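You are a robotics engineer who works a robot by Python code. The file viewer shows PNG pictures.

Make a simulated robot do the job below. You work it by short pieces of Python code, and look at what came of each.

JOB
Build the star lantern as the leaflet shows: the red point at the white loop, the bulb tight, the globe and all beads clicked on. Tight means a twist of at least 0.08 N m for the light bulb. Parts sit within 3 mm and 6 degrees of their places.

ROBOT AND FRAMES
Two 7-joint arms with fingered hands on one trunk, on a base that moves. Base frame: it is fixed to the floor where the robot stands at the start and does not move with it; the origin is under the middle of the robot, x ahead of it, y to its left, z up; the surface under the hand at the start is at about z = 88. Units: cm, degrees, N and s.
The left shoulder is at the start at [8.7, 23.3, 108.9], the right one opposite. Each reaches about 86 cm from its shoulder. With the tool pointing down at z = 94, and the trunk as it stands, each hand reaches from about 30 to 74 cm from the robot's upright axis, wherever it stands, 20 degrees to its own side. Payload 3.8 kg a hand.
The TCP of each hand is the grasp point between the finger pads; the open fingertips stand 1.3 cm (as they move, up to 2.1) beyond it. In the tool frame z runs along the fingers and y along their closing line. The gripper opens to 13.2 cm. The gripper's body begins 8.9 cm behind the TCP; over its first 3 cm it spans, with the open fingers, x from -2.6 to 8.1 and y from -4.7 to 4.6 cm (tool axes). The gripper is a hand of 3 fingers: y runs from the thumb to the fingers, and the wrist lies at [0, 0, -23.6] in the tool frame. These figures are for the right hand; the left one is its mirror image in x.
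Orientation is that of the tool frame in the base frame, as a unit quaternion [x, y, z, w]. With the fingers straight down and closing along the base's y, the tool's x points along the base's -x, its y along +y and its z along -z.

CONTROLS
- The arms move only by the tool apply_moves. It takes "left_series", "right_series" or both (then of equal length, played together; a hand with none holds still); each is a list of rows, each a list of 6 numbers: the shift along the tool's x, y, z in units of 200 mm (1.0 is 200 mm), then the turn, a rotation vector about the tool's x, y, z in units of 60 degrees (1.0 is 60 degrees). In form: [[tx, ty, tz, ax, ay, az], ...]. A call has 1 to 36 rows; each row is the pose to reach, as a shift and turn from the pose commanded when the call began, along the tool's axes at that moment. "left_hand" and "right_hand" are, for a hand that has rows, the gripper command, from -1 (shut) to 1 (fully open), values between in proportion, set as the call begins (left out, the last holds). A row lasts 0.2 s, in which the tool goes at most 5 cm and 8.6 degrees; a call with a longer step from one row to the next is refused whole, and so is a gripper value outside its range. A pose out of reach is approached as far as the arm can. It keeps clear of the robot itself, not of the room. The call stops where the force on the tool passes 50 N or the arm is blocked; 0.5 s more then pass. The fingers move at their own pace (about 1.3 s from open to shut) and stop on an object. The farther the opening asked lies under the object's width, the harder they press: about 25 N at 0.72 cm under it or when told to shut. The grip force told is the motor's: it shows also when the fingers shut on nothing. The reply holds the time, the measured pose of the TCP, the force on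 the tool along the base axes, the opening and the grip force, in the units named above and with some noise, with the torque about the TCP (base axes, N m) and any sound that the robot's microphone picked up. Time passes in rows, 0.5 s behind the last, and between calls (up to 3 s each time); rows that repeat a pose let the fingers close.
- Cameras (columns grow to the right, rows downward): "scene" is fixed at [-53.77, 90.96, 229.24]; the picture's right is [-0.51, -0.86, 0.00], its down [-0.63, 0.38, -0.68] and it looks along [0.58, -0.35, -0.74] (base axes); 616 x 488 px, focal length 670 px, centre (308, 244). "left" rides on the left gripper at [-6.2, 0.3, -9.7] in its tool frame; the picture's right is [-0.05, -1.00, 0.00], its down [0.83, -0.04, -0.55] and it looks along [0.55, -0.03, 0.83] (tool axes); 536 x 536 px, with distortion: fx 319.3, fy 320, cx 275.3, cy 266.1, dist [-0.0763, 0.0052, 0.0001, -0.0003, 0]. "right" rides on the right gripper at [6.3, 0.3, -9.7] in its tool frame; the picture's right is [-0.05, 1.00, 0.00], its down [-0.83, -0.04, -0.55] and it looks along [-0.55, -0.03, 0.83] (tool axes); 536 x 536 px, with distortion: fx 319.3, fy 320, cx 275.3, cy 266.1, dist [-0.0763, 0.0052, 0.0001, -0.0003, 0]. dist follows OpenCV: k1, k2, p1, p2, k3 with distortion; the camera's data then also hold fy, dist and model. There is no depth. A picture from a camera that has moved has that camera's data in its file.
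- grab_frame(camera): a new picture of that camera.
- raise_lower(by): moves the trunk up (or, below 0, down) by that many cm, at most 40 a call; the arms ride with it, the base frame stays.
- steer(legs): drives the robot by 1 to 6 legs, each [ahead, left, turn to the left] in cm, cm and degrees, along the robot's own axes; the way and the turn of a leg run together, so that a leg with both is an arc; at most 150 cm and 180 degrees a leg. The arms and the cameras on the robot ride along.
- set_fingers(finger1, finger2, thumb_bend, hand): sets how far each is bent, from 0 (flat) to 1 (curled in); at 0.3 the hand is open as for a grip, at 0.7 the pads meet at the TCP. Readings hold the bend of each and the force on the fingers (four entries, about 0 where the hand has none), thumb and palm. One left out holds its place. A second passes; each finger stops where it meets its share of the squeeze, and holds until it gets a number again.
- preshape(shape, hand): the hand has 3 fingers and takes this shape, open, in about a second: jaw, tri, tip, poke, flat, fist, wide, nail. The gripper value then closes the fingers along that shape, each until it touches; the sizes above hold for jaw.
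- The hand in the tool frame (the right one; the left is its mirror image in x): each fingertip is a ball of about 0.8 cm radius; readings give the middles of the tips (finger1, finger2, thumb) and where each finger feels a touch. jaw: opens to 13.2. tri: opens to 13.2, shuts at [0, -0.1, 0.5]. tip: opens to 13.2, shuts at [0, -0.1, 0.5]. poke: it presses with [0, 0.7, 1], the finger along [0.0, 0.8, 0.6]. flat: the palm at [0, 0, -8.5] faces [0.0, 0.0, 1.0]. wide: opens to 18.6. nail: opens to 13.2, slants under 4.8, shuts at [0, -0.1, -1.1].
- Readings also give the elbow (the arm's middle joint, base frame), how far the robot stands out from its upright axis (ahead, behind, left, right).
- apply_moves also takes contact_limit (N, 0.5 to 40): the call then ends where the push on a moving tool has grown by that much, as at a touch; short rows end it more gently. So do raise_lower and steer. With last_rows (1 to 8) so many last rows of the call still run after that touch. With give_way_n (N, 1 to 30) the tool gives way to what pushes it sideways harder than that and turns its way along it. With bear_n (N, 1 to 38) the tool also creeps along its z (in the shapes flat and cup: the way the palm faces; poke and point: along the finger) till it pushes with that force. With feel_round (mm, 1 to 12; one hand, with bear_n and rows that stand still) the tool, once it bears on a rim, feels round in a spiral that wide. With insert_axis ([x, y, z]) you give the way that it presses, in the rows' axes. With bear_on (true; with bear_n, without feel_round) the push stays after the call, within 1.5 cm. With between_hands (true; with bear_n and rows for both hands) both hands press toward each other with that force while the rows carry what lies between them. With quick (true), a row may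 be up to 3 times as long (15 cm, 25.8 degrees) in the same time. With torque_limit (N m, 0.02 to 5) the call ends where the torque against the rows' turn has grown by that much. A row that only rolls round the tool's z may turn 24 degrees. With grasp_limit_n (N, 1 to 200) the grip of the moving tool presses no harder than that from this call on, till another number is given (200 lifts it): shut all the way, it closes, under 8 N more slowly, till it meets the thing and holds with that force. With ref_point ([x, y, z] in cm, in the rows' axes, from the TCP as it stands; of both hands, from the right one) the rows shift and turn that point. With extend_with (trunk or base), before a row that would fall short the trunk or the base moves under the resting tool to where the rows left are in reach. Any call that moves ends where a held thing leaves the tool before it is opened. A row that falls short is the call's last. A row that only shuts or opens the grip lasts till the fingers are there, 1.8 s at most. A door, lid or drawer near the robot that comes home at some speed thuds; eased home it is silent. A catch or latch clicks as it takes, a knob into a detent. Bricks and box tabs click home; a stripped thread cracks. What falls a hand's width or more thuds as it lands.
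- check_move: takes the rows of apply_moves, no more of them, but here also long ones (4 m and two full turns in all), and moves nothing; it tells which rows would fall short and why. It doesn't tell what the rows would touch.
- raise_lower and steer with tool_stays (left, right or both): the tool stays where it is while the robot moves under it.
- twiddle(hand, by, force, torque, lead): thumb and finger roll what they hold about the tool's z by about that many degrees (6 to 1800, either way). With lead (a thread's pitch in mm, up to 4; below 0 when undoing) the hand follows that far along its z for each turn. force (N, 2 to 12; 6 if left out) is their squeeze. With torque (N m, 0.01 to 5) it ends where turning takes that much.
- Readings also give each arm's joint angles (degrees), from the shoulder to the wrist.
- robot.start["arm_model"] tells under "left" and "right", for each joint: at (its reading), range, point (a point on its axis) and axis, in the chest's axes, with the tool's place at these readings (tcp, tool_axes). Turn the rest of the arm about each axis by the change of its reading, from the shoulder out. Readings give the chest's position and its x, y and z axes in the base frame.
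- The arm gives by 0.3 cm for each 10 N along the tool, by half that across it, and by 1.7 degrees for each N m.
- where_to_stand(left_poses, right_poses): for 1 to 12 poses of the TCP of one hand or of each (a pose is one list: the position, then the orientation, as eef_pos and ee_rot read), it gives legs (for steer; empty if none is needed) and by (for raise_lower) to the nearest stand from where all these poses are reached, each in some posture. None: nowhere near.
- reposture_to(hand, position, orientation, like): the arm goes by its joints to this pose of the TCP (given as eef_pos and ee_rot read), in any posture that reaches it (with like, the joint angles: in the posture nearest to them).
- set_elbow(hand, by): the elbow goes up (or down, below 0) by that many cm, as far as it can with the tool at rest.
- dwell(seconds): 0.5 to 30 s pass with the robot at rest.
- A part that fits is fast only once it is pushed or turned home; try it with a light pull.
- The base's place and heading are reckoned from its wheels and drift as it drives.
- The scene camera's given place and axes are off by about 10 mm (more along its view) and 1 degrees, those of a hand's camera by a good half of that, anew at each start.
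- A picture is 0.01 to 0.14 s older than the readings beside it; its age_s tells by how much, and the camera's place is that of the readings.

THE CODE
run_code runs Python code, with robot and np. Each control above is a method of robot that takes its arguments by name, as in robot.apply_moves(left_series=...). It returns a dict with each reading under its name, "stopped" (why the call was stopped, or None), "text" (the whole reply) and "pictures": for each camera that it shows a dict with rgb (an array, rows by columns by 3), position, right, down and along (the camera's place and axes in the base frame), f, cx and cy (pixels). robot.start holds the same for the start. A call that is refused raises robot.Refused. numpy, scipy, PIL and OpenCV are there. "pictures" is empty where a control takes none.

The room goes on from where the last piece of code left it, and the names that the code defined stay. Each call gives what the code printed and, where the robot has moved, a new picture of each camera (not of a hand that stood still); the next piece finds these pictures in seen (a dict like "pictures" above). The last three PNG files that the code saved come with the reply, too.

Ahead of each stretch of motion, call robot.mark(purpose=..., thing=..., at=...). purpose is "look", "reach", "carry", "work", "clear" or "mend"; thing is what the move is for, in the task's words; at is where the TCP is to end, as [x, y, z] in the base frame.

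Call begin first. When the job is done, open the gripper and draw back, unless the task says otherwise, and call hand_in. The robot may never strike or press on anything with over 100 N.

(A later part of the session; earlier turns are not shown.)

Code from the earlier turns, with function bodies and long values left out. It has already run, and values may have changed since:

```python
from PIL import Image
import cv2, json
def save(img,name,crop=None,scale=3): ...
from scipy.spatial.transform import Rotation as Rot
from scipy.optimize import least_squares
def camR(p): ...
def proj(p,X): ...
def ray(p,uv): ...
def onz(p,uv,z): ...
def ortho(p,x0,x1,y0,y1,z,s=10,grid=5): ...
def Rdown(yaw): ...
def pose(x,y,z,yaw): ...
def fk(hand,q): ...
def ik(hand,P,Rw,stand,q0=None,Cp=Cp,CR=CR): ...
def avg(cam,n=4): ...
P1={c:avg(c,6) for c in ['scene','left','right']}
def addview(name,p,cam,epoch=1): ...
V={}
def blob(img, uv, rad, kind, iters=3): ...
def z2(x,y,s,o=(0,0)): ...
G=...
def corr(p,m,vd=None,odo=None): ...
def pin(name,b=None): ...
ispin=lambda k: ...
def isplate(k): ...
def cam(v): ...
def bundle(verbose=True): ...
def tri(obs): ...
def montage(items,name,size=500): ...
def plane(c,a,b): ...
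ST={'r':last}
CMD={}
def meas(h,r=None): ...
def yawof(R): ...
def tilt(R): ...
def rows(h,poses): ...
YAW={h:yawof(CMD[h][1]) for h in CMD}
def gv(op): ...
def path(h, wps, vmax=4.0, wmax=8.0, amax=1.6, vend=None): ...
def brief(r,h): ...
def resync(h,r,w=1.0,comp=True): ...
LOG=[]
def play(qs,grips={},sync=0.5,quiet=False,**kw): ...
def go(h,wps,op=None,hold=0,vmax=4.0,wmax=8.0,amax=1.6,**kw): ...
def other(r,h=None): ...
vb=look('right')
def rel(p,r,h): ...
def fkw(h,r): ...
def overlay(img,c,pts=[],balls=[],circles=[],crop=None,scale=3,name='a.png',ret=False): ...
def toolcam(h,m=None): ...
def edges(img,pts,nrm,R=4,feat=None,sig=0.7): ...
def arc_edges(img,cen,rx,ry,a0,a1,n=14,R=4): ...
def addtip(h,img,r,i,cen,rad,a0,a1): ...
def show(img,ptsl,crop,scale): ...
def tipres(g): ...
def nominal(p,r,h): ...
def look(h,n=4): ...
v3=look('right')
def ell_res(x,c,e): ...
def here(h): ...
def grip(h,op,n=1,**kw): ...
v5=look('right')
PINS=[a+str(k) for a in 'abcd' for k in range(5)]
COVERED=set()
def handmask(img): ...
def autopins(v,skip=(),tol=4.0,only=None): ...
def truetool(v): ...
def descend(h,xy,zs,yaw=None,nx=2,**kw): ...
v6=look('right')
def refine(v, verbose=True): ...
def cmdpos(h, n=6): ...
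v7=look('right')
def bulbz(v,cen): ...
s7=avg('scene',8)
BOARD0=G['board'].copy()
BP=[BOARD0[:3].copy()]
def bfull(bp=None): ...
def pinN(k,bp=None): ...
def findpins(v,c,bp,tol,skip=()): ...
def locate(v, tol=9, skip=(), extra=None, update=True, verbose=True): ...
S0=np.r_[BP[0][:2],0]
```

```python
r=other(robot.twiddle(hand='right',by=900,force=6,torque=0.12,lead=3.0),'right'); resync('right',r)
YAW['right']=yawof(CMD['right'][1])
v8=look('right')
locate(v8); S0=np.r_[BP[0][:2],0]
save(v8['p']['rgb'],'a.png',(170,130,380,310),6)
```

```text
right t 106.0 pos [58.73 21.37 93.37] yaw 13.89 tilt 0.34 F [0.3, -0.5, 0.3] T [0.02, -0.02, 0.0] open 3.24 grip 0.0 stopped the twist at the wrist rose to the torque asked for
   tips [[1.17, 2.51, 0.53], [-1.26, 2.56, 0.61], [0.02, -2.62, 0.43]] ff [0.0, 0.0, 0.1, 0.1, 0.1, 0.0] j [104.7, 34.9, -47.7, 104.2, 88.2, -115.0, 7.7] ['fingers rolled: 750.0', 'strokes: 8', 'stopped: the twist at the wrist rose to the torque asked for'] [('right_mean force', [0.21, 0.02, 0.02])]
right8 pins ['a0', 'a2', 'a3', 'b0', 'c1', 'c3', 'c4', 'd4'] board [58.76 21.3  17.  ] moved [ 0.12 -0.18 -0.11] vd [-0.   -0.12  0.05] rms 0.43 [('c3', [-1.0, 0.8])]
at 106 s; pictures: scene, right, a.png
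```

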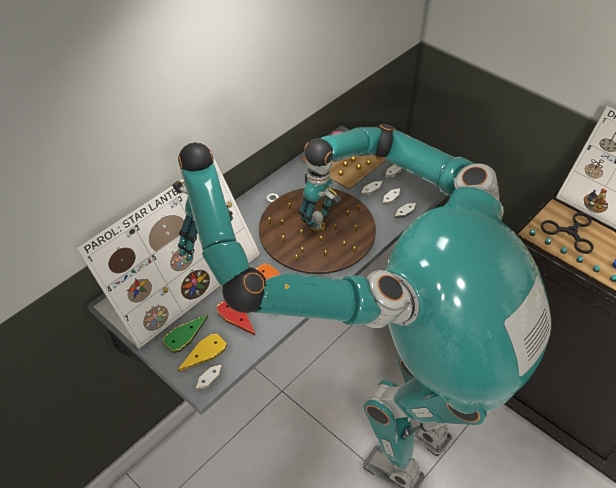

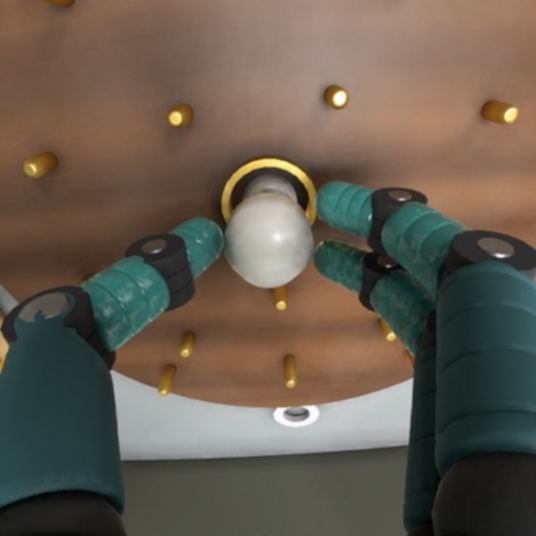

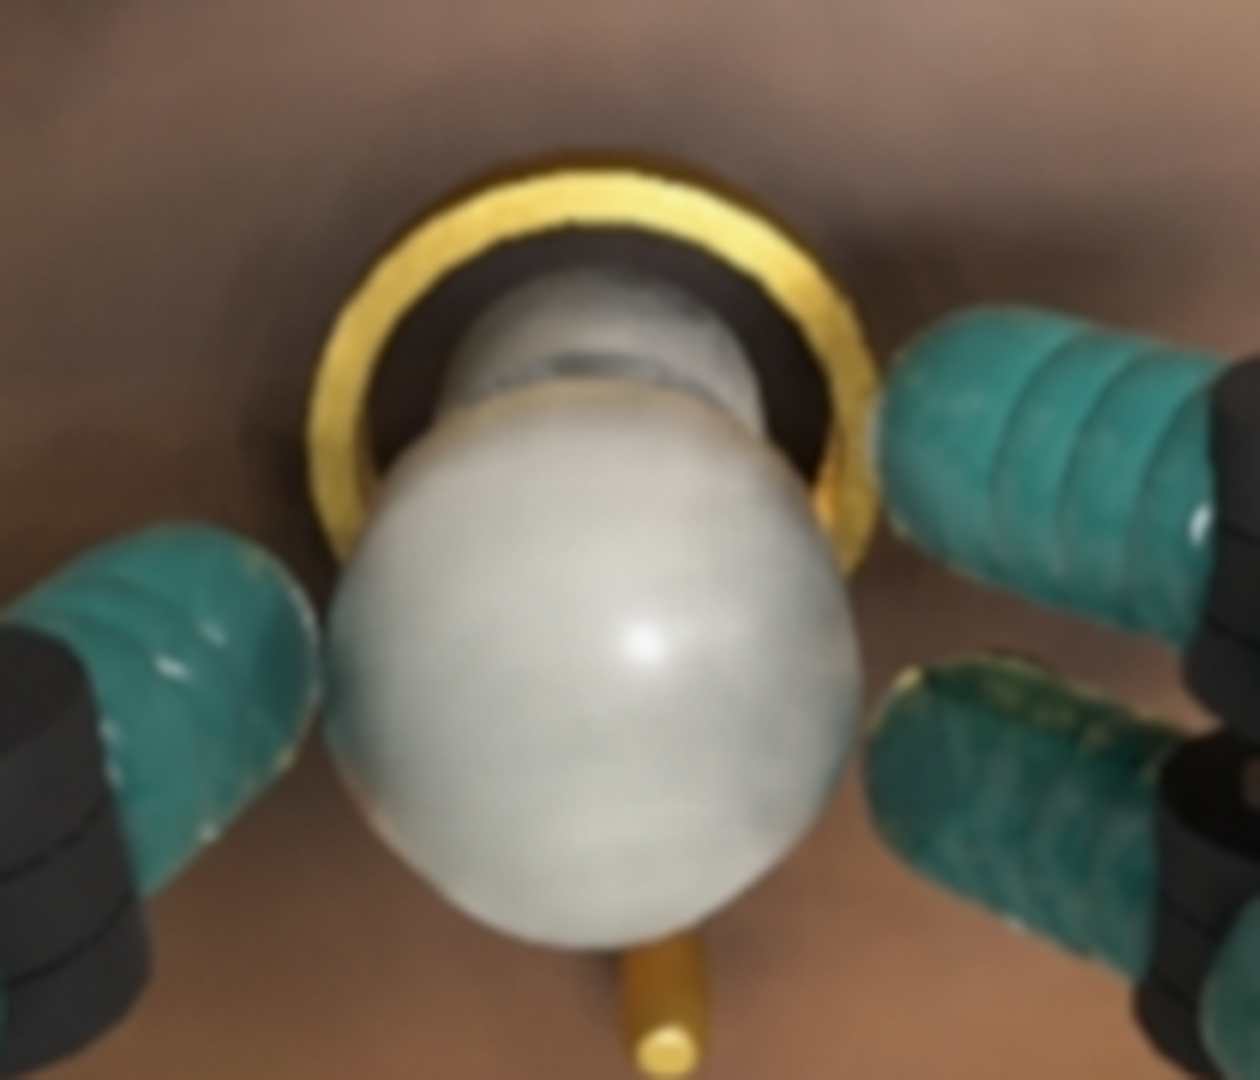

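```python
print(bulbz(v8,z2(592,665,6,(170,130))), truetool(v8)[0], ST['r']['right_elbow'], ST['r']['chest position'])
# globe: fit of its outline as a cylinder with a low dome
def rev_outline(c,cen,prof,n=90):
    a=np.linspace(0,2*np.pi,n,endpoint=False)
    P=np.vstack([np.c_[cen[0]+r_*np.cos(a),cen[1]+r_*np.sin(a),np.full(n,cen[2]+z_)] for r_,z_ in prof])
    uv=proj(c,P); hull=cv2.convexHull(uv.astype(np.float32)).reshape(-1,2); return hull
def hull_dist(h,e): return np.array([-cv2.pointPolygonTest(h.reshape(-1,1,2),(float(p[0]),float(p[1])),True) for p in e])
def hull_samples(h,n):
    h=np.vstack([h,h[:1]]).astype(float); L=np.r_[0,np.cumsum(np.linalg.norm(np.diff(h,axis=0),axis=1))]; t=np.linspace(0,L[-1],n,endpoint=False)
    f=lambda t:np.c_[np.interp(t%L[-1],L,h[:,0]),np.interp(t%L[-1],L,h[:,1])]
    p=f(t); d=f(t+1.5)-f(t-1.5); nr=np.c_[d[:,1],-d[:,0]]; nr/=np.linalg.norm(nr,axis=1,keepdims=True)
    if ((p-p.mean(0))*nr).sum()<0: nr=-nr
    return p,nr
def gprof(R,H,D): return [(R,0),(R,H)]+[(R*np.cos(t),H+D*np.sin(t)) for t in np.radians([15,30,45,60,75,89])]
pink=lambda f:(f[...,2]-f[...,1])*2
x=np.array([84.2,-1.75,2.55,6.3,1.2]); ZT=88.45
vs_=[vb,v3,V['right0'],V['scene0']]
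for it in range(3):
    E=[]
    for v in vs_:
        p,nr=hull_samples(rev_outline(cam(v),[x[0],x[1],ZT],gprof(*x[2:])),50); m=(p>8).all(1)
        E.append(edges(v['p']['rgb'],p[m],nr[m],(7 if it==0 else 3) if v['cam']!='scene' else 2,pink)[0])
    x=least_squares(lambda x:np.concatenate([hull_dist(rev_outline(cam(v),[x[0],x[1],ZT],gprof(*x[2:])),e) for v,e in zip(vs_,E)]),x,diff_step=1e-3,loss='soft_l1').x
print(x); GL=x
ims=[]
for v,cr,sc_ in [(vb,(90,20,270,200),3.5),(V['right0'],(285,355,375,445),7),(V['scene0'],(317,122,362,167),14)]:
    ims.append(show(v['p']['rgb'],[hull_samples(rev_outline(cam(v),[x[0],x[1],ZT],gprof(*x[2:])),50)[0]],cr,sc_))
Image.fromarray(np.hstack(ims)).save('a.png')
```

```text
[93.27 92.81] [58.7  21.36 93.34] [65.89, -4.74, 105.06] [21.44, 7.31, 107.32]
[84.22 -1.62  2.57  6.18  1.6 ]
at 106 s; pictures: a.png
```

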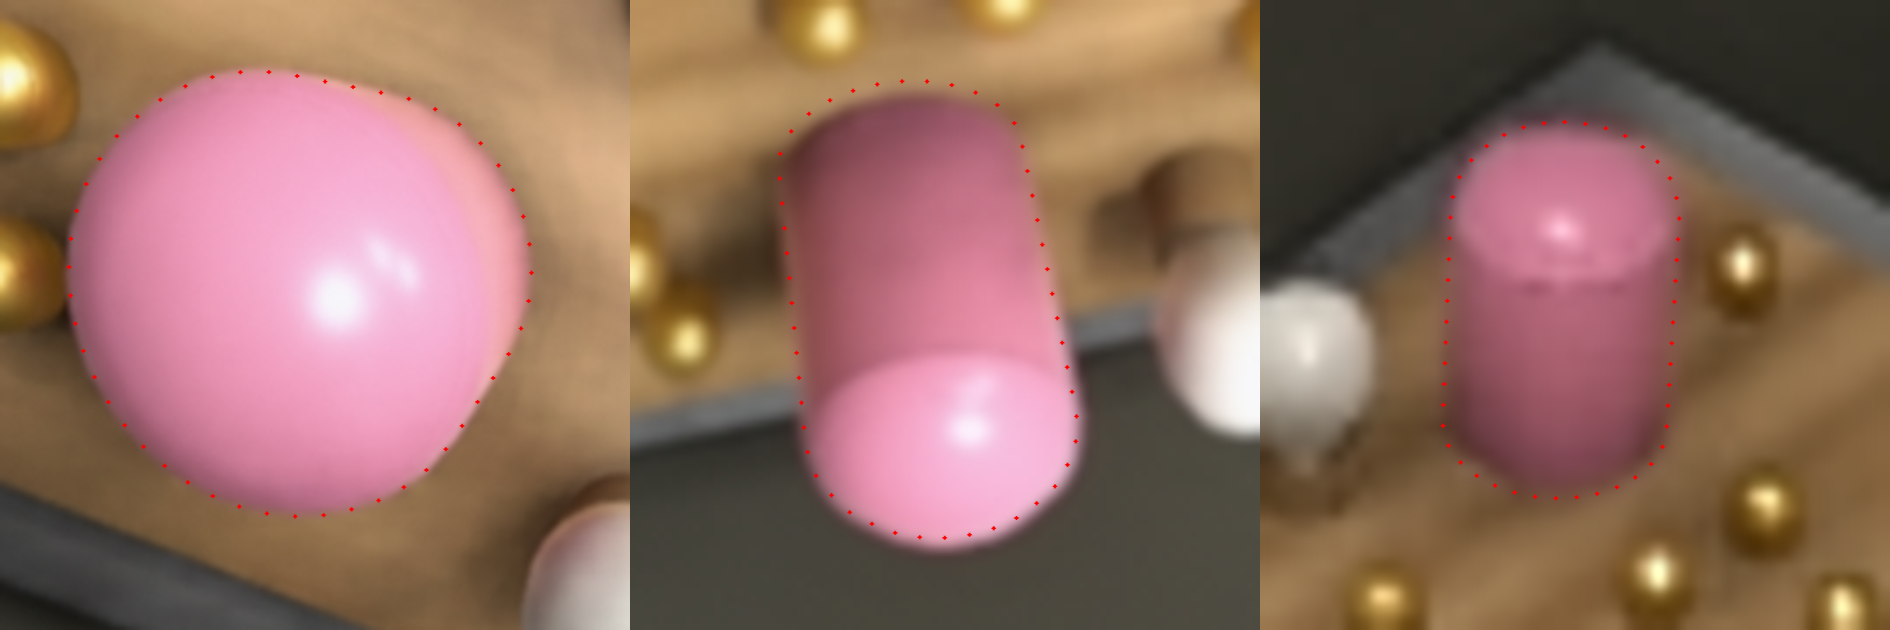

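```python
yw=20
tg=np.r_[GL[:2],93.2]-Rdown(yw).apply([0,0.08,0])
p=CMD['right'][0]
wps=[(p[0],p[1],96.3,YAW['right']),(p[0]+5,p[1]-4,99.8,16),(tg[0]-4,tg[1]+3.5,100.2,yw),(tg[0],tg[1],98.0,yw),(*tg,yw)]
q=path('right',wps,3.8,8,1.2)
print(robot.check_move(right_series=[[float(x) for x in a] for a in rows('right',[(a[:3],Rdown(a[3])) for a in q])])['text'])
robot.mark(purpose="reach",thing="globe",at=[float(x) for x in tg])
r=play({'right':q},{'right':gv(6.7)})
print(r['right_elbow'])
v9=look('right')
overlay(v9['p']['rgb'],cam(v9),circles=[(np.r_[GL[:2],88.55],2.55),(np.r_[GL[:2],94.65],2.55)],crop=(100,80,450,400),scale=4)
```

```text
every row is in reach
right fingertips at the last pose, as now bent (base frame): [[82.2, 0.3, 92.7], [84.5, 1.1, 92.6], [85.1, -4.1, 92.8]]
right t 109.7 pos [84.17 -1.69 93.21] yaw 19.92 tilt 0.11 F [-0.1, -0.7, 0.4] T [-0.03, 0.0, 0.01] open 6.66 grip 0.0 stopped None
   tips [[1.21, 4.06, 0.43], [-1.19, 4.2, 0.46], [-0.05, -4.29, 0.39]] ff [0.0, 0.1, 0.1, 0.0, 0.0, 0.0] j [110.5, 73.3, -69.2, 79.4, 97.2, -97.3, -55.7] ["right joints allow a turn about the tool's z of: [230.0, -110.0]"] [("right joints allow a turn about the tool's z of", [230.0, -110.0])]
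   off aim [-0.08  0.    0.01] rows 16
[64.52, -23.84, 112.6]
at 110 s; pictures: scene, right, a.png
```

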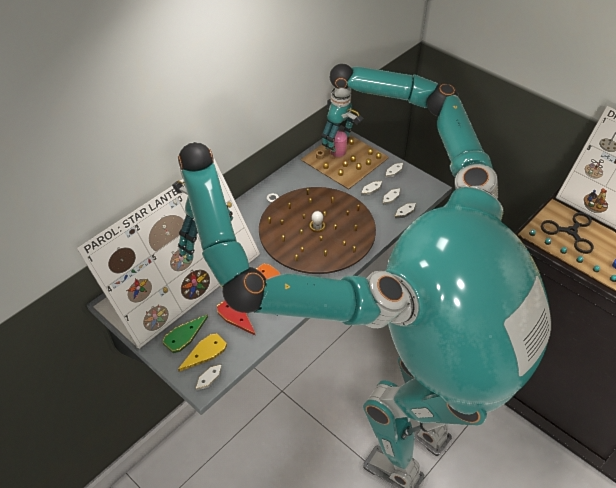

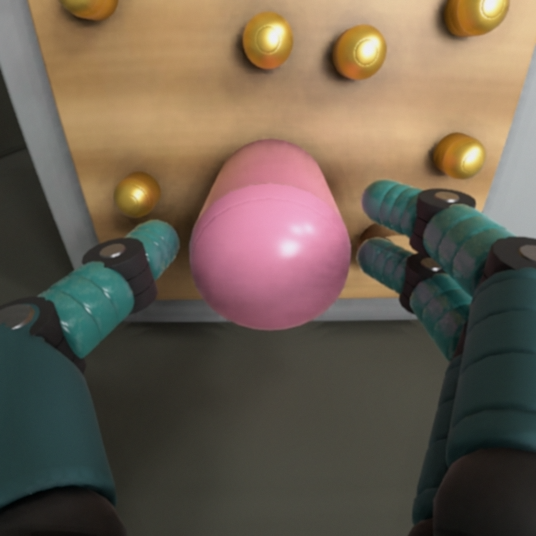

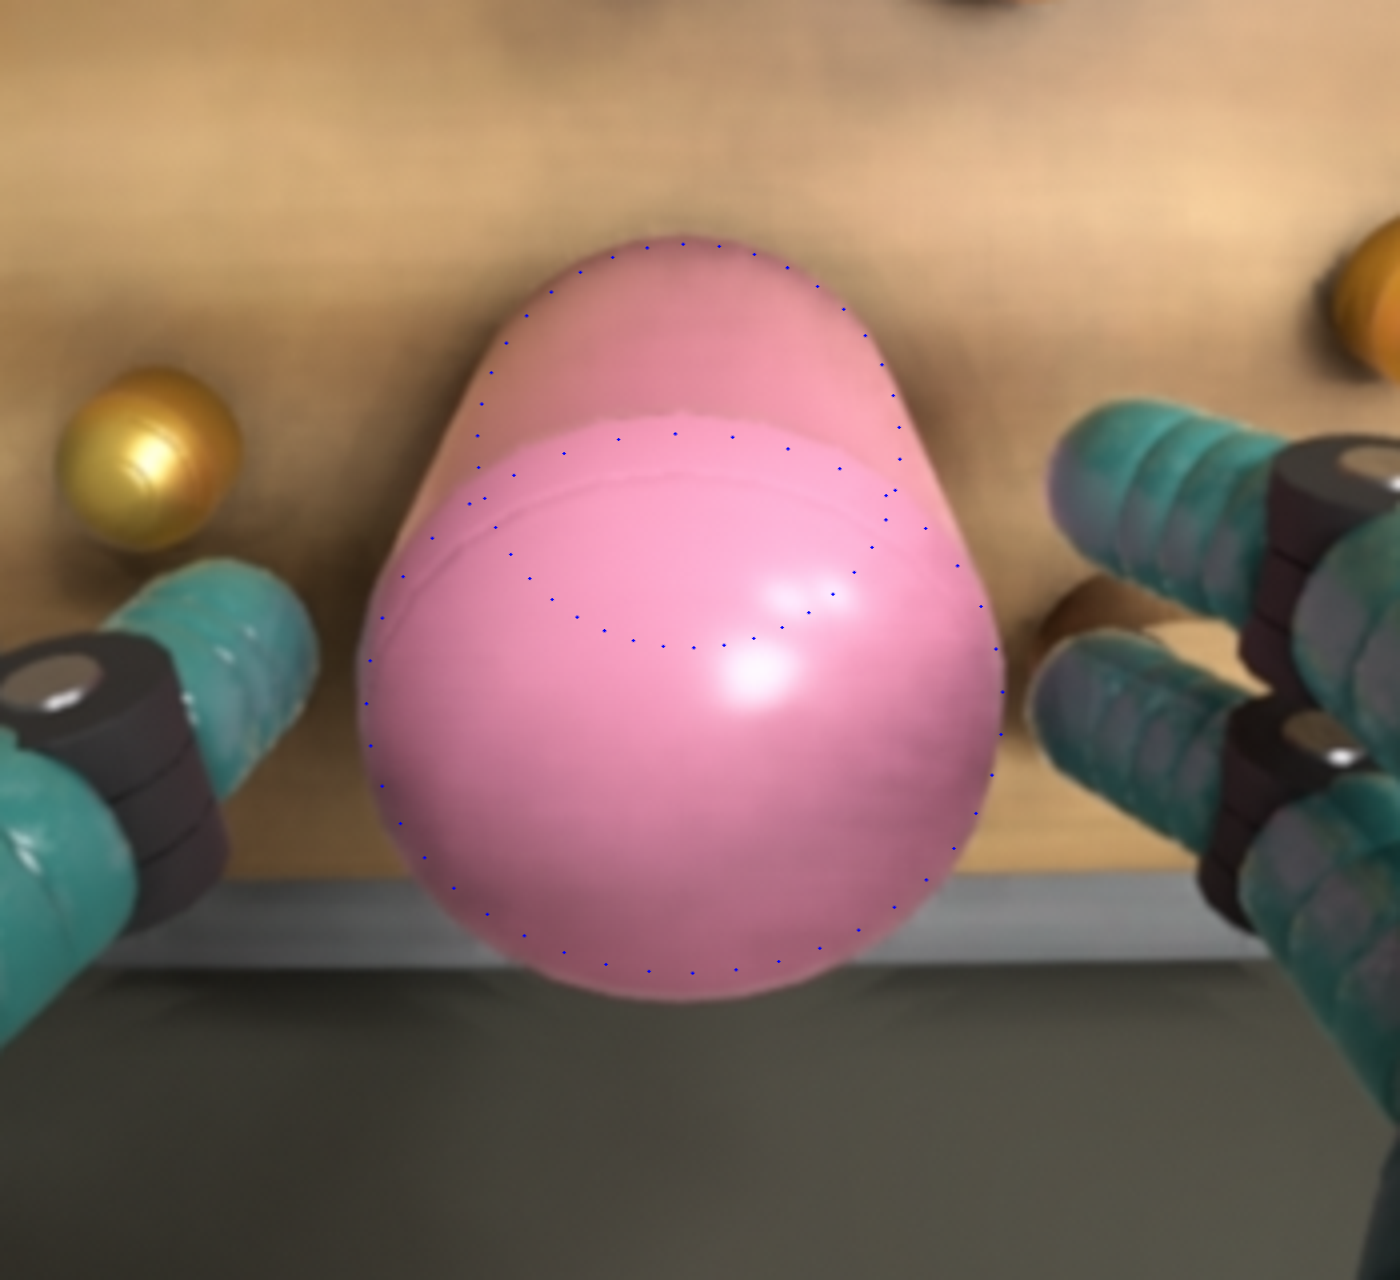

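```python
r=grip('right',0,grasp_limit_n=18)
v10=look('right')
p=CMD['right'][0].copy(); o=Rdown(yw).apply([0,0.08,0]); sx,sy=BP[0][:2]
robot.mark(purpose="carry",thing="globe",at=[float(sx),float(sy),93.8])
r=go('right',[(p[0],p[1],95.5,yw),(p[0]-4,p[1]+3.5,99.6,yw),(sx+7,sy-6,101.0,yw),(sx-o[0],sy-o[1],100.3,yw)],vmax=3.6,amax=1.1,hold=1)
v11=look('right'); locate(v11)
Image.fromarray(np.hstack([overlay(v['p']['rgb'],toolcam('right'),circles=[(np.array([0,0.08,4.66]),2.55),(np.array([0,0.08,-1.45]),2.55)],crop=(170,100,370,350),scale=3,ret=True) for v in (v9,v10,v11)])).save('a.png')
```

```text
right t 110.4 pos [84.09 -1.65 93.26] yaw 20.15 tilt 0.16 F [-0.2, 1.3, -1.0] T [0.01, 0.05, 0.01] open 5.16 grip 0.1 stopped None
   tips [[1.14, 3.41, 0.49], [-1.18, 3.31, 0.49], [0.0, -3.54, 0.44]] ff [0.0, 0.0, 0.1, 0.0, 0.0, 0.1] j [110.5, 73.4, -69.1, 79.6, 97.2, -97.3, -55.5] ["right joints allow a turn about the tool's z of: [230.0, -110.0]"] [("right joints allow a turn about the tool's z of", [230.0, -110.0])]
   off aim [-0.12  0.04  0.05] rows 1
right t 114.1 pos [ 58.74  21.14 100.29] yaw 20.15 tilt 0.16 F [-0.9, -1.2, -0.5] T [-0.02, 0.0, -0.02] open 4.3 grip 18.0 stopped None
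   tips [[1.12, 3.02, 0.45], [-1.27, 3.07, 0.49], [-0.01, -2.91, 0.46]] ff [9.1, 8.7, 0.0, 0.0, 17.3, 0.1] j [128.0, 45.7, -67.2, 100.2, 108.2, -100.2, -2.1] ["right joints allow a turn about the tool's z of: [180.0, -170.0]"] [('right_touch', [[0.91, 2.47, 0.46], [-0.87, 2.57, 0.51], [-0.01, -2.3, 0.39]]), ("right joints allow a turn about the tool's z of", [180.0, -170.0])]
   off aim [-0.05 -0.09 -0.01] rows 16
right11 pins ['a2', 'a3', 'a4', 'b4', 'c1', 'c3', 'c4', 'd0', 'd1', 'd3', 'd4'] board [58.69 21.24 17.08] moved [-0.07 -0.06  0.08] vd [0.06 0.   0.14] rms 0.55 [('c4', [1.7, -0.5]), ('d3', [-1.5, 0.4])]
at 114 s; pictures: scene, right, a.png
```

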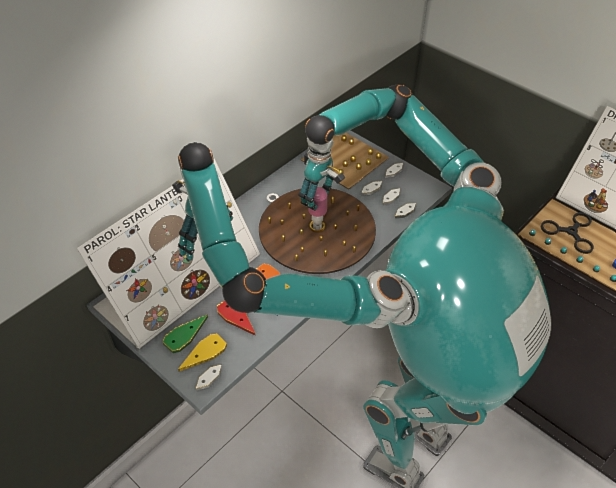

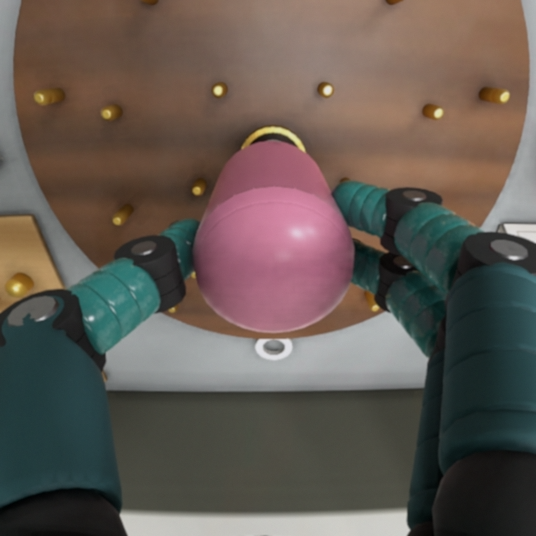

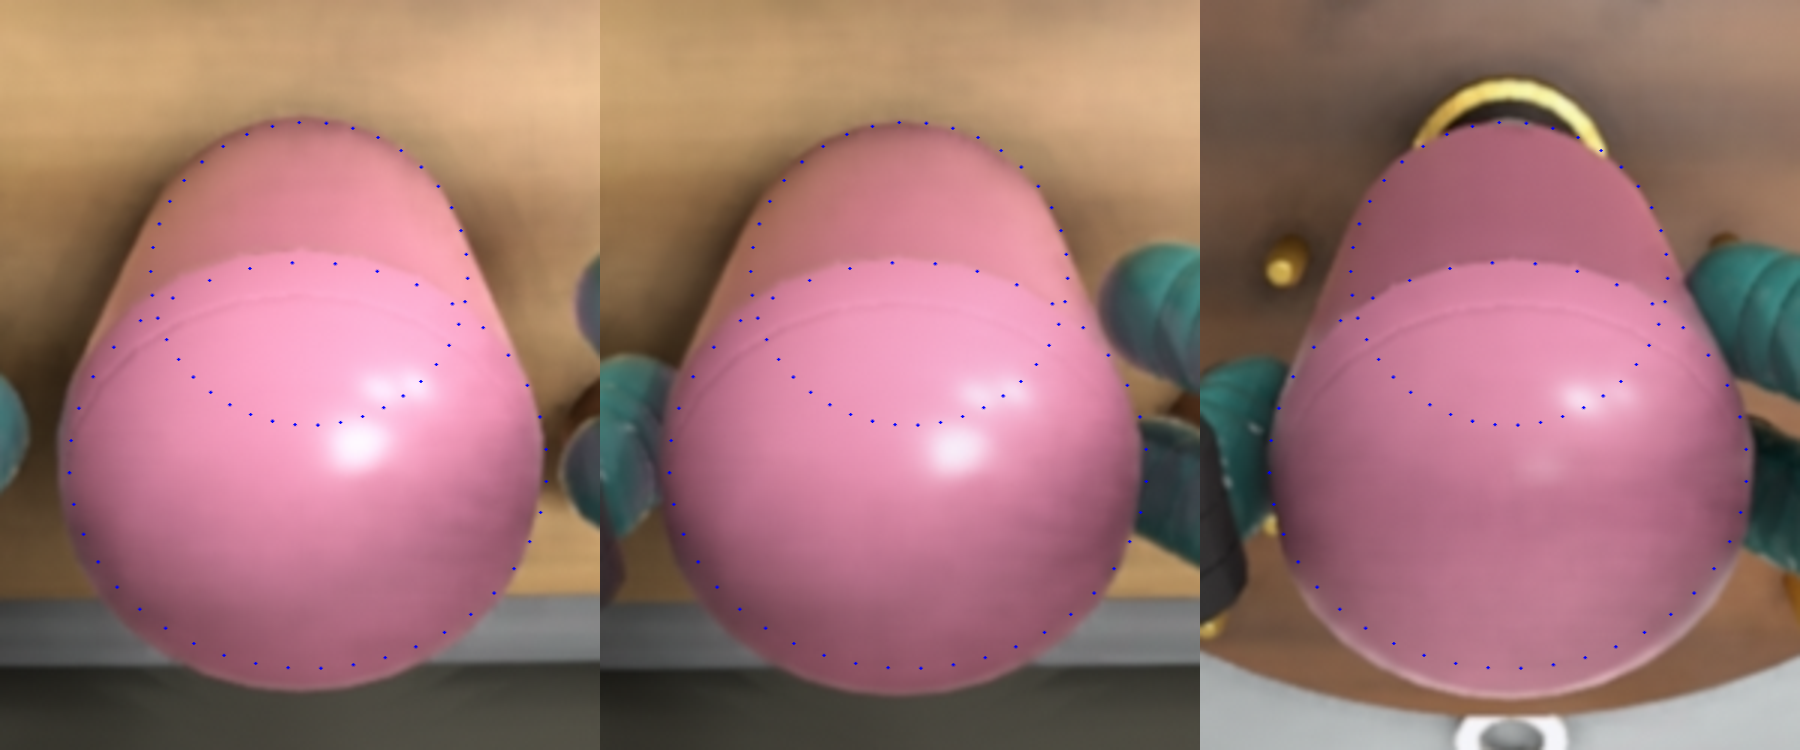

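```python
def grip(h,op,n=1,**kw):
    r=robot.apply_moves(**{h+'_series':[[0.]*6]*n,h+'_hand':gv(op)},**kw); ST['r']=r; LOG.append(r['text']); resync(h,r,0.3); brief(r,h); return r
def globe_hull(c,x,sh):
    a=np.linspace(0,2*np.pi,120,endpoint=False)
    P=np.vstack([np.c_[r_*np.cos(a),r_*np.sin(a),np.full(120,-z_)] for r_,z_ in gprof(*sh)])
    P=Rot.from_rotvec(np.radians([x[3],x[4],0])).apply(P)+x[:3]
    return cv2.convexHull(proj(c,P).astype(np.float32)).reshape(-1,2)
tc=toolcam('right')
def gl_edges(v,x,sh,R=4):
    p,nr=hull_samples(globe_hull(tc,x,sh),90); e,st=edges(v['p']['rgb'],p,nr,R,pink); 
    dm=cv2.distanceTransform(1-handmask(v['p']['rgb']),cv2.DIST_L2,3); m=dm[e[:,1].astype(int),e[:,0].astype(int)]>5
    return e[m]
x0=np.array([0,0.0,4.66,0,0]); sh=np.array([2.57,6.18,1.6])
e9=gl_edges(v9,x0,sh,6)
s=least_squares(lambda y:hull_dist(globe_hull(tc,np.r_[y[0]-1,y[1]-1,4.66,0,0],y[2:]),e9),np.r_[1,1,sh],diff_step=2e-3,loss='soft_l1'); sh=s.x[2:]; print(s.x-[1,1,0,0,0],s.fun.std())
for v in (v10,v11):
    e=gl_edges(v,np.array([0,0.05,4.66,0,0]),sh,4)
    s=least_squares(lambda y:np.r_[hull_dist(globe_hull(tc,y-[1,1,0,10,10],sh),e),(y[2]-4.7)/.1],np.array([1,1,4.66,10,10]),diff_step=2e-3,loss='soft_l1'); xg=s.x-[1,1,0,10,10]; print(xg,s.fun.std())
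t,R=truetool(v11); base=t+R.apply(xg[:3]); print('base',base,'board',BP[0],'tilt',tilt(R),'off',BP[0][:2]-base[:2])
# ring straight from the picture
c=cam(v11); a=np.radians(np.linspace(0,360,72,endpoint=False))
def ringfit(v,z=89.85,rad=2.17,bp=None):
    c=cam(v); bp=BP[0] if bp is None else bp
    P=np.c_[bp[0]+rad*np.cos(a),bp[1]+rad*np.sin(a),np.full(72,z)]; uv=proj(c,P); cc=proj(c,[bp[0],bp[1],z])[0]; nr=uv-cc; nr/=np.linalg.norm(nr,axis=1,keepdims=True)
    m=(nr[:,1]<-0.66); e,st=edges(v['p']['rgb'],uv[m],nr[m],2.5); W=onz(c,e,z)
    return least_squares(lambda x:np.linalg.norm(W[:,:2]-x,axis=1)-rad,bp[:2],loss='soft_l1',f_scale=.03).x
print(ringfit(v11),ringfit(v8,bp=v8['bp']),v8['bp'])
```

```text
[ 0.13  0.03  2.52  6.57 -1.98] 1.5415740967579323
[ 0.04  0.04  4.7  -0.21  0.47] 1.368242287736213
[0.09 0.   4.57 1.25 0.78] 1.1164535496601935
base [58.66 21.13 95.82] board [58.69 21.24 17.08] tilt 0.024196528563885957 off [0.03 0.11]
[58.74 21.23] [58.82 21.29] [58.76 21.3  17.  ]
at 114 s; pictures: none, as the robot has not moved
```

```python
def circ3(x,r_,z_,ang):
    P=np.c_[r_*np.cos(ang),r_*np.sin(ang),np.full(len(ang),-z_)]
    return Rot.from_rotvec(np.radians([x[3],x[4],0])).apply(P)+x[:3]
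def polyd(P,e):
    A=P[:-1];B=P[1:];d=B-A; out=[]
    for p in e:
        t=np.clip(((p-A)*d).sum(1)/(d*d).sum(1),0,1); w=p-(A+t[:,None]*d); i=np.argmin((w*w).sum(1)); out.append((d[i,0]*w[i,1]-d[i,1]*w[i,0])/np.linalg.norm(d[i]))
    return np.array(out)
def curve_edges(img,uv,R,feat=None):
    d=np.gradient(uv,axis=0); nr=np.c_[d[:,1],-d[:,0]]; nr/=np.linalg.norm(nr,axis=1,keepdims=True); return edges(img,uv,nr,R,feat)[0]
A1=np.radians(np.linspace(-58,58,25)); A1w=np.radians(np.linspace(-75,75,80)); A2=np.radians(np.linspace(-45,45,19)); A3=np.radians(np.r_[np.linspace(75,110,8)]);A3w=np.radians(np.linspace(60,130,40))
res={}
ims=[]
for v,xi in ((v9,[0.1,0,4.66,0,0]),(v10,[0.03,0.02,4.66,0,0]),(v11,[0.02,0.1,4.66,0,0])):
    xi=np.array(xi,float); im=v['p']['rgb']
    E=[curve_edges(im,proj(tc,circ3(xi,2.58,0,A1)),2.5),curve_edges(im,proj(tc,circ3(xi,2.58,6.1,A2)),3),curve_edges(im,proj(tc,circ3(xi,2.58,6.1,A3)),3),curve_edges(im,proj(tc,circ3(xi,2.58,6.1,-A3)),3)]
    res[v['name']]=E; ims.append(show(im,E,(170,100,370,350),3))
Image.fromarray(np.hstack(ims)).save('a.png')
def gres(x,Rr,H,E): return np.r_[polyd(proj(tc,circ3(x,Rr,0,A1w)),E[0]),polyd(proj(tc,circ3(x,Rr,H,A1w)),E[1]),polyd(proj(tc,circ3(x,Rr,H,A3w)),E[2]),polyd(proj(tc,circ3(x,Rr,H,-A3w)),E[3])]
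s=least_squares(lambda y:np.r_[gres(np.r_[y[0],y[1],y[4],0,0],y[2],y[3],res[v9['name']]),(y[4]-4.66)/.1],[0.1,0,2.57,6.1,4.66],loss='soft_l1',f_scale=.5); print(s.x,np.abs(s.fun).mean()); Rg,Hg,zb=s.x[2:]
for v in (v10,v11):
    s=least_squares(lambda y:np.r_[gres(y,Rg,Hg,res[v['name']]),(y[2]-zb)/.05],[0.05,0.05,zb,0,0],loss='soft_l1',f_scale=.5); xg=s.x; print(xg,np.abs(s.fun).mean())
t,R=truetool(v11); base=t+R.apply(xg[:3]); print('base',base,'board',BP[0],'off',BP[0][:2]-base[:2])
```

```text
[ 0.03 -0.01  2.61  6.07  4.66] 0.4004573012745971
[-0.07 -0.02  4.81  0.24  0.11] 0.5448240662722219
[-0.03  0.02  4.65  0.98  0.23] 0.4777701848161031
base [58.76 21.19 95.74] board [58.69 21.24 17.08] off [-0.08  0.05]
at 114 s; pictures: a.png
```

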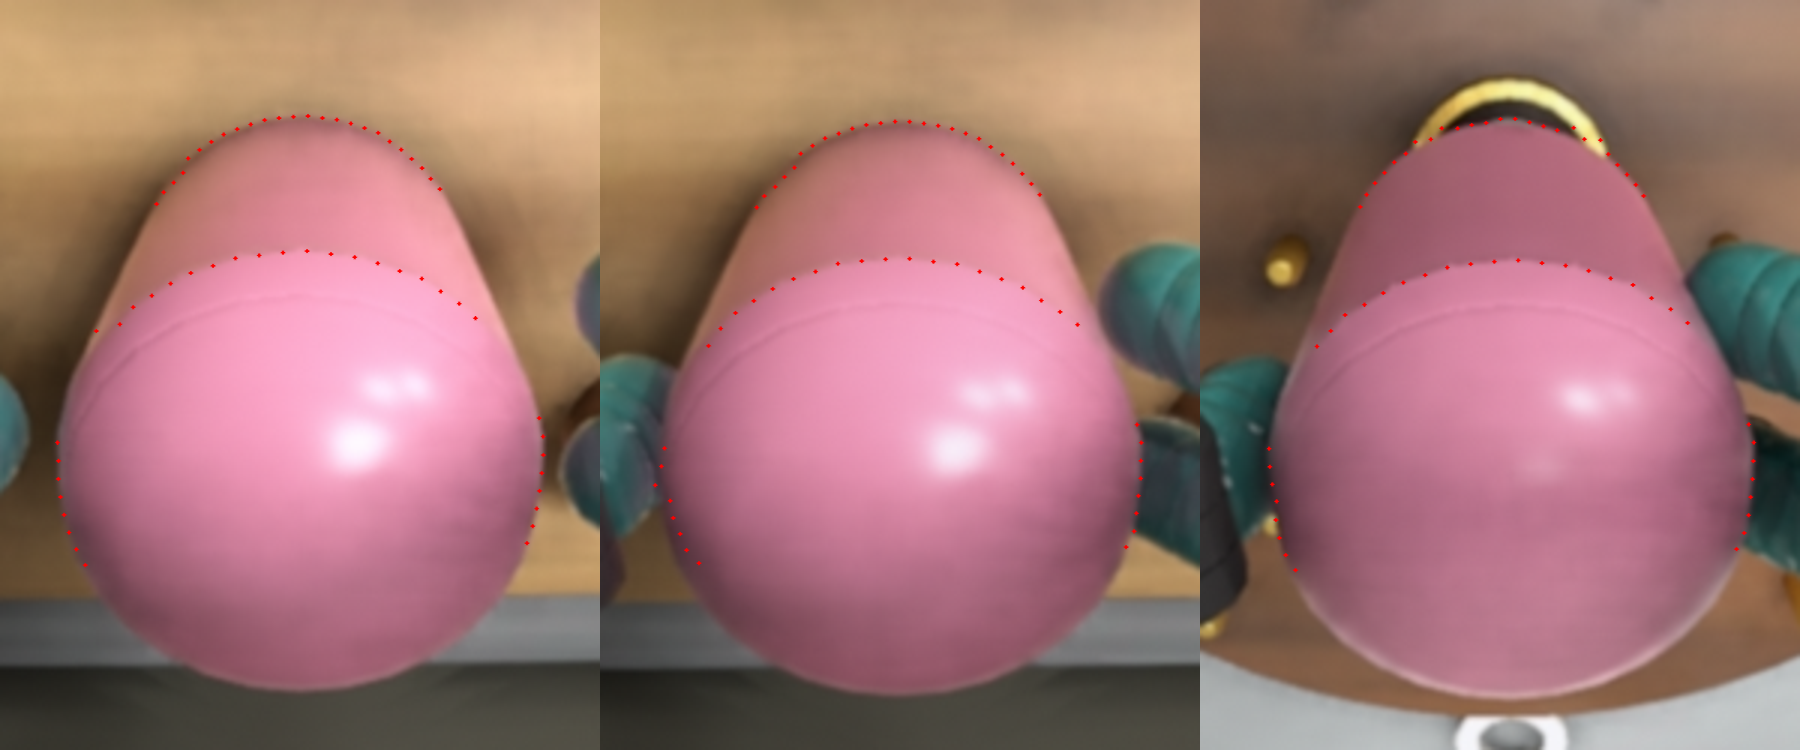

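```python
xy=CMD['right'][0][:2]+[-0.05,0.05]
r=go('right',[(*xy,95.1,YAW['right'])],vmax=1.6,amax=0.8,sync=0.0)
v12=look('right'); locate(v12); t,R=truetool(v12); base=t+R.apply(xg[:3]); print('base',base,'board',BP[0],'off',BP[0][:2]-base[:2])
```

```text
right t 115.7 pos [58.76 21.27 95.01] yaw 20.15 tilt 0.16 F [-0.1, -0.5, 0.5] T [0.0, 0.02, 0.0] open 4.3 grip 18.2 stopped None
   tips [[1.12, 3.02, 0.45], [-1.22, 3.07, 0.48], [-0.01, -2.91, 0.46]] ff [9.1, 8.8, 0.1, 0.0, 17.3, 0.0] j [122.7, 45.4, -69.3, 104.2, 103.1, -96.0, -0.6] ["right joints allow a turn about the tool's z of: [180.0, -170.0]"] [('right_touch', [[0.94, 2.52, 0.51], [-0.9, 2.61, 0.5], [0.0, -2.3, 0.39]]), ("right joints allow a turn about the tool's z of", [180.0, -170.0])]
   off aim [ 0.05  0.04 -0.09] rows 6
right12 pins ['a2', 'a3', 'b0', 'b4', 'c0', 'c1', 'c3', 'c4', 'd0', 'd4'] board [58.74 21.35 17.03] moved [ 0.05  0.11 -0.05] vd [ 0.07 -0.07  0.21] rms 0.59 [('c3', [-1.2, 0.8]), ('d4', [0.8, -1.2])]
base [58.82 21.28 90.45] board [58.74 21.35 17.03] off [-0.08  0.07]
at 116 s; pictures: scene, right
```

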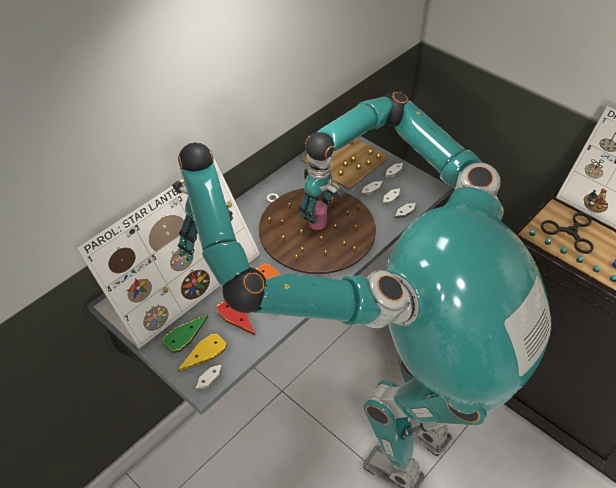

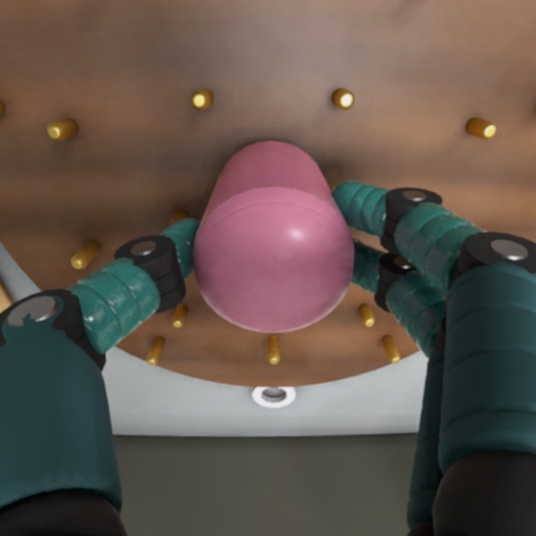

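```python
robot.mark(purpose="work",thing="globe",at=[float(BP[0][0]),float(BP[0][1]),93.7])
xy=CMD['right'][0][:2]+[-0.06,0.06]
r=descend('right',xy,list(np.arange(94.9,93.1,-0.14)),contact_limit=12)
print(r['text'][-400:])
v13=look('right')
```

```text
right t 118.5 pos [58.67 21.24 93.52] yaw 20.04 tilt 0.36 F [2.2, -2.5, 5.6] T [0.06, 0.01, 0.0] open 4.26 grip 17.7 stopped None
   tips [[1.19, 2.87, 0.49], [-1.22, 3.07, 0.48], [-0.01, -2.98, 0.4]] ff [8.9, 9.1, 0.0, 0.0, 20.1, 0.1] j [121.2, 45.1, -70.0, 105.1, 101.2, -94.7, -0.1] ["right joints allow a turn about the tool's z of: [200.0, -170.0]", 'heard: snap'] [('right_touch', [[0.97, 2.43, 0.47], [-0.81, 2.58, 0.53], [0.0, -2.45, 0.42]]), ("right joints allow a turn about the tool's z of", [200.0, -170.0])]
   off aim [ 0.02 -0.05  0.3 ] rows 13
 -70.0, 105.1, 101.2, -94.7, -0.1]
right_elbow: [66.11, -7.79, 114.09]
right joints allow a turn about the tool's z of: [200.0, -170.0]
trunk travel left (down, up): [-37.4, 10.8]
robot x, y, heading: [17.57, 6.08, 22.1]
stands out: [59.0, 28.0, 53.4, 36.2]
chest position: [21.45, 7.35, 107.27]
chest axes: [[0.8255, 0.3364, -0.4532], [-0.3772, 0.9261, 0.0003], [0.4198, 0.1707, 0.8914]]
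heard: snap
at 119 s; pictures: scene, right
```

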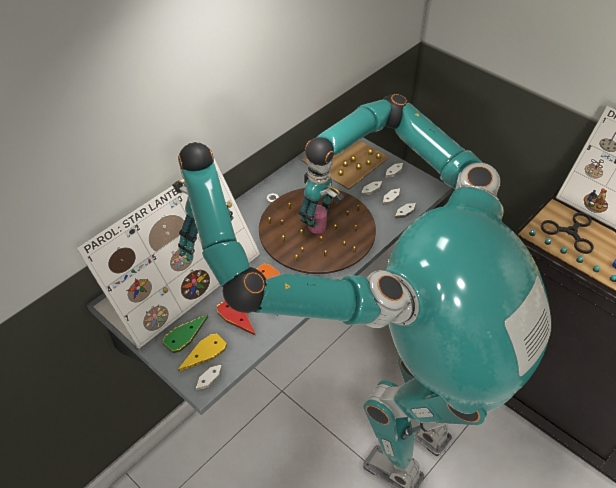

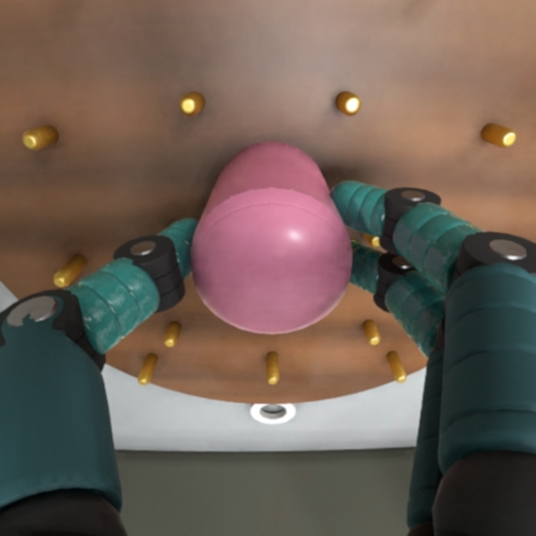

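```python
p=CMD['right'][0].copy(); print(p)
r=play({'right':[np.r_[p[:2],z,YAW['right']] for z in (93.55,93.8,93.9,93.9,93.9)]},sync=0)
```

```text
[58.65 21.29 93.29]
right t 119.6 pos [58.54 21.44 93.66] yaw 20.03 tilt 0.51 F [-0.1, -1.7, -5.2] T [0.01, 0.0, -0.01] open 4.29 grip 18.0 stopped None
   tips [[1.19, 2.87, 0.49], [-1.22, 3.07, 0.48], [-0.01, -2.98, 0.4]] ff [8.9, 8.9, 0.0, 0.0, 17.7, 0.0] j [121.1, 45.0, -69.8, 104.6, 101.9, -94.9, -0.3] ["right joints allow a turn about the tool's z of: [200.0, -170.0]"] [('right_mean force', [1.13, -0.46, -4.93]), ('right_touch', [[0.85, 2.41, 0.51], [-0.83, 2.57, 0.48], [-0.01, -2.37, 0.41]]), ("right joints allow a turn about the tool's z of", [200.0, -170.0])]
   off aim [-0.11  0.15 -0.24] rows 5
at 120 s; pictures: scene
```

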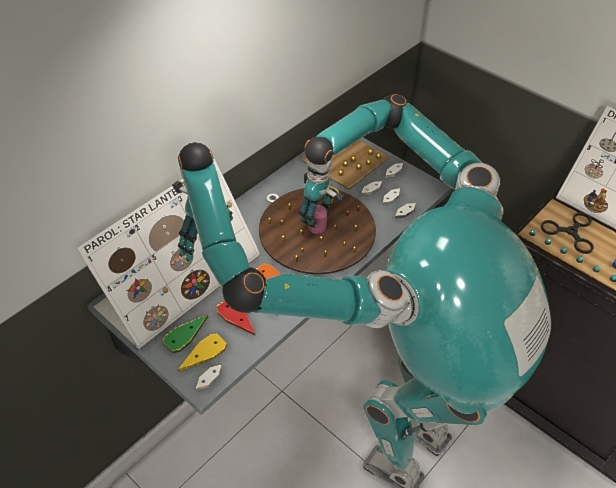

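```python
F=G['free']
def partpose(n):
    i,o=F[n+'_i'],F[n+'_o']; d=o-i; return i[:2],np.degrees(np.arctan2(d[1],d[0]))
def dirv(a): return np.array([np.cos(np.radians(a)),np.sin(np.radians(a))])
for n in ['red','green','yellow','blue','orange']: print(n,*partpose(n))
print([(k,F[k]) for k in F if k[0]=='w'])
st=(17.57,6.08,22.1)
q0=np.array(ST['r']['left_joint angles'])
for nm,xy,yaw_,z in [('red pick',partpose('red')[0]+1.6*dirv(192),12,89.6),('red place',BP[0][:2]+6.8*dirv(17),197,90.3),('red hover',BP[0][:2]+6.8*dirv(17),197,100),('green',partpose('green')[0],107,89.6),('green pl',BP[0][:2]+6.8*dirv(233),53,90.3),('yel',partpose('yellow')[0],102,89.6),('yel pl',BP[0][:2]+6.8*dirv(305),-55,90.3),('or pl',BP[0][:2]+6.8*dirv(89),-91,90.3),('ray',(30,68.5),-74,89.6),('ray',(30,68.5),106,89.6)]:
    qq=q0.copy(); qq[6]=np.clip(yaw_-50,-160,160)
    q,e,el=ik('left',[*xy,z],Rdown(yaw_),st,qq); print(nm,np.round(q),round(e,2),np.round(el))
resync('left',ST['r'],1.0)
pk=partpose('red')[0]+1.6*dirv(192); pl=BP[0][:2]+6.8*dirv(17)
print(robot.check_move(left_series=[[float(x) for x in a] for a in rows('left',[(np.r_[pk,92],Rdown(12)),(np.r_[pk,89.6],Rdown(12)),(np.r_[pk,97],Rdown(12)),(np.r_[(pk+pl)/2,99],Rdown(110)),(np.r_[pl,99],Rdown(197))])])['text'])
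```

```text
red [46.06 55.89] -167.66869908458995
green [43.02 72.1 ] -73.06636815604294
yellow [37.49 63.21] 102.01080952061689
blue [48.39 48.96] -162.8186478858014
orange [51.85 42.45] -162.8698176001869
[('w4_l', array([ 67.44, -10.29,  89.36])), ('w4_r', array([ 68.37, -13.79,  89.36])), ('w3_l', array([64.41,  0.4 , 89.36])), ('w3_r', array([64.85, -3.17, 89.36])), ('w2_l', array([58.12, -2.8 , 89.36])), ('w2_r', array([59.19, -6.24, 89.36])), ('w1_l', array([51.48, -3.  , 89.36])), ('w1_r', array([51.99, -6.56, 89.36])), ('w0_r', array([30.28, 66.93, 89.36]))]
red pick [116. 101. -88. 118. -77.  82. -59.] 0.0 [ 16.  62. 117.]
red place [ 145.   36. -111.   86.  -56.   67.  152.] 0.0 [ 44.  41. 124.]
red hover [ 148.   39. -101.   81.  -55.   82.  150.] 0.0 [ 42.  42. 126.]
green [111. 102. -90.  87. -75.  84.   4.] 0.0 [ 15.  62. 116.]
green pl [133.  37. -85. 109. -74.  79.  39.] 0.0 [ 45.  44. 119.]
yel [ 77. 116. -55. 114. -72.  78.  12.] 0.0 [  8.  60. 118.]
yel pl [133.  30. -89.  89. -72.  80. -83.] 0.0 [ 46.  40. 118.]
or pl [ 129.   52.  -89.  105.  -74.   80. -124.] 0.0 [ 40.  51. 118.]
ray [ 159.  131. -126.  112.  -89.   98. -172.] 1.05 [  2.  59. 109.]
ray [ 93. 127. -78. 111. -71.  76.   0.] 0.0 [  3.  58. 119.]
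left hand would fall short: row 5 (row 5: the arm would meet the other arm; short by 5.1 cm and 23.0 degrees; the last pose is in reach with the trunk moved by 5.0 cm; with extend_with the robot looks for a place from which the rows are in reach)
left fingertips at the last pose, as now bent (base frame): [[66.3, 15.9, 98.5], [68.6, 16.6, 98.5], [63.1, 30.5, 98.6]]
at 120 s; pictures: scene
```

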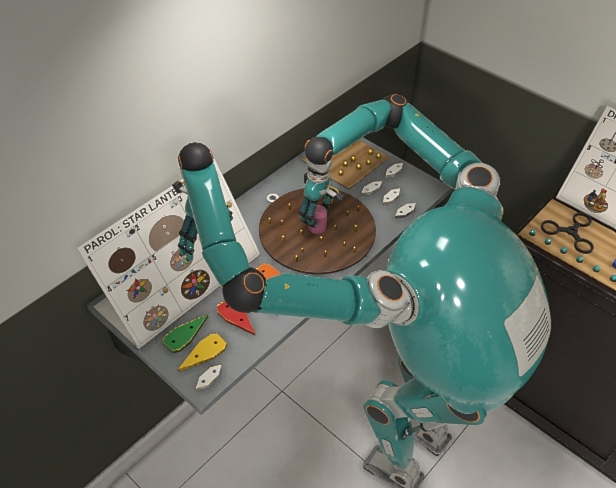

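```python
def graspT(xy,heading,yaw,along,yoff=0.0):
    return np.array(xy)+along*dirv(heading)-Rdown(yaw).apply([0,yoff,0])[:2]
xy,hd=partpose('red'); ywl=hd+180
gl=graspT(xy,hd,ywl,1.6,-0.25)
w1=(F['w1_l']+F['w1_r'])/2
p=CMD['right'][0].copy(); y0=YAW['right']
qr=[np.r_[p[0],p[1],93.65,y0]]*2
CMD_keep=CMD['right']; CMD['right']=(np.r_[p[:2],93.65],CMD['right'][1])
qr+=path('right',[(p[0],p[1],96.5,y0),(p[0]-0.6,p[1]-3,99.6,y0+8),(w1[0]+1,w1[1]+4,99,86),(w1[0],w1[1],97,98)],3.8,8,1.2); CMD['right']=CMD_keep
ql=path('left',[(gl[0]+1.5,gl[1]+.2,98,ywl+1),(*gl,91.2,ywl)],2.6,8,0.8)
print(len(qr),len(ql))
robot.mark(purpose="reach",thing="red point",at=[float(gl[0]),float(gl[1]),89.6])
r=play({'right':qr,'left':ql},{'right':gv(6.6),'left':gv(6.3)})
vl=look('left'); vr=look('right')
overlay(vl['p']['rgb'],cam(vl),pts=[F[k] for k in F if k[-2:] in('_i','_o')],crop=(0,0,536,400),scale=2.8)
```

```text
17 13
right t 123.5 pos [52.25 -3.25 97.82] yaw -266.27 tilt 0.32 F [0.5, -0.5, 0.2] T [-0.01, 0.01, 0.02] open 6.57 grip 0.1 stopped None
   tips [[1.12, 4.09, 0.45], [-1.25, 4.1, 0.52], [-0.03, -4.16, 0.42]] ff [0.0, 0.0, 0.0, 0.0, 0.0, 0.0] j [88.7, 72.0, -17.1, 143.9, 123.3, -115.2, -62.8] ['right hand out of reach, approached as far as the arm can: row 15 (row 15: joint 4, 6 at its end (1 is at the shoulder); short by 0.5 cm and 1.0 degrees)', "left joints allow a turn about the tool's z of: [110.0, -230.0]", "right joints allow a turn about the tool's z of: [240.0, -110.0]"] [('right hand out of reach, approached as far as the arm can', 'row 15 (row 15: joint 4, 6 at its end (1 is at the shoulder); short by 0.5 cm and 1.0 degrees)'), ("right joints allow a turn about the tool's z of", [240.0, -110.0])]
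   off aim [0.51 1.53 0.82] rows 17
left t 123.5 pos [44.56 55.85 91.24] yaw 12.29 tilt 0.11 F [-0.7, 0.0, 0.7] T [-0.05, -0.01, 0.01] open 6.3 grip 0.1 stopped None
   tips [[-1.21, 3.91, 0.53], [1.19, 3.99, 0.59], [0.01, -4.06, 0.4]] ff [0.0, 0.0, 0.1, 0.1, 0.0, 0.1] j [119.3, 101.6, -88.5, 116.2, -75.6, 84.3, -60.6] ['right hand out of reach, approached as far as the arm can: row 15 (row 15: joint 4, 6 at its end (1 is at the shoulder); short by 0.5 cm and 1.0 degrees)', "left joints allow a turn about the tool's z of: [110.0, -230.0]", "right joints allow a turn about the tool's z of: [240.0, -110.0]"] [("left joints allow a turn about the tool's z of", [110.0, -230.0])]
   off aim [0.11 0.06 0.04] rows 17
at 124 s; pictures: scene, right, left, a.png
```

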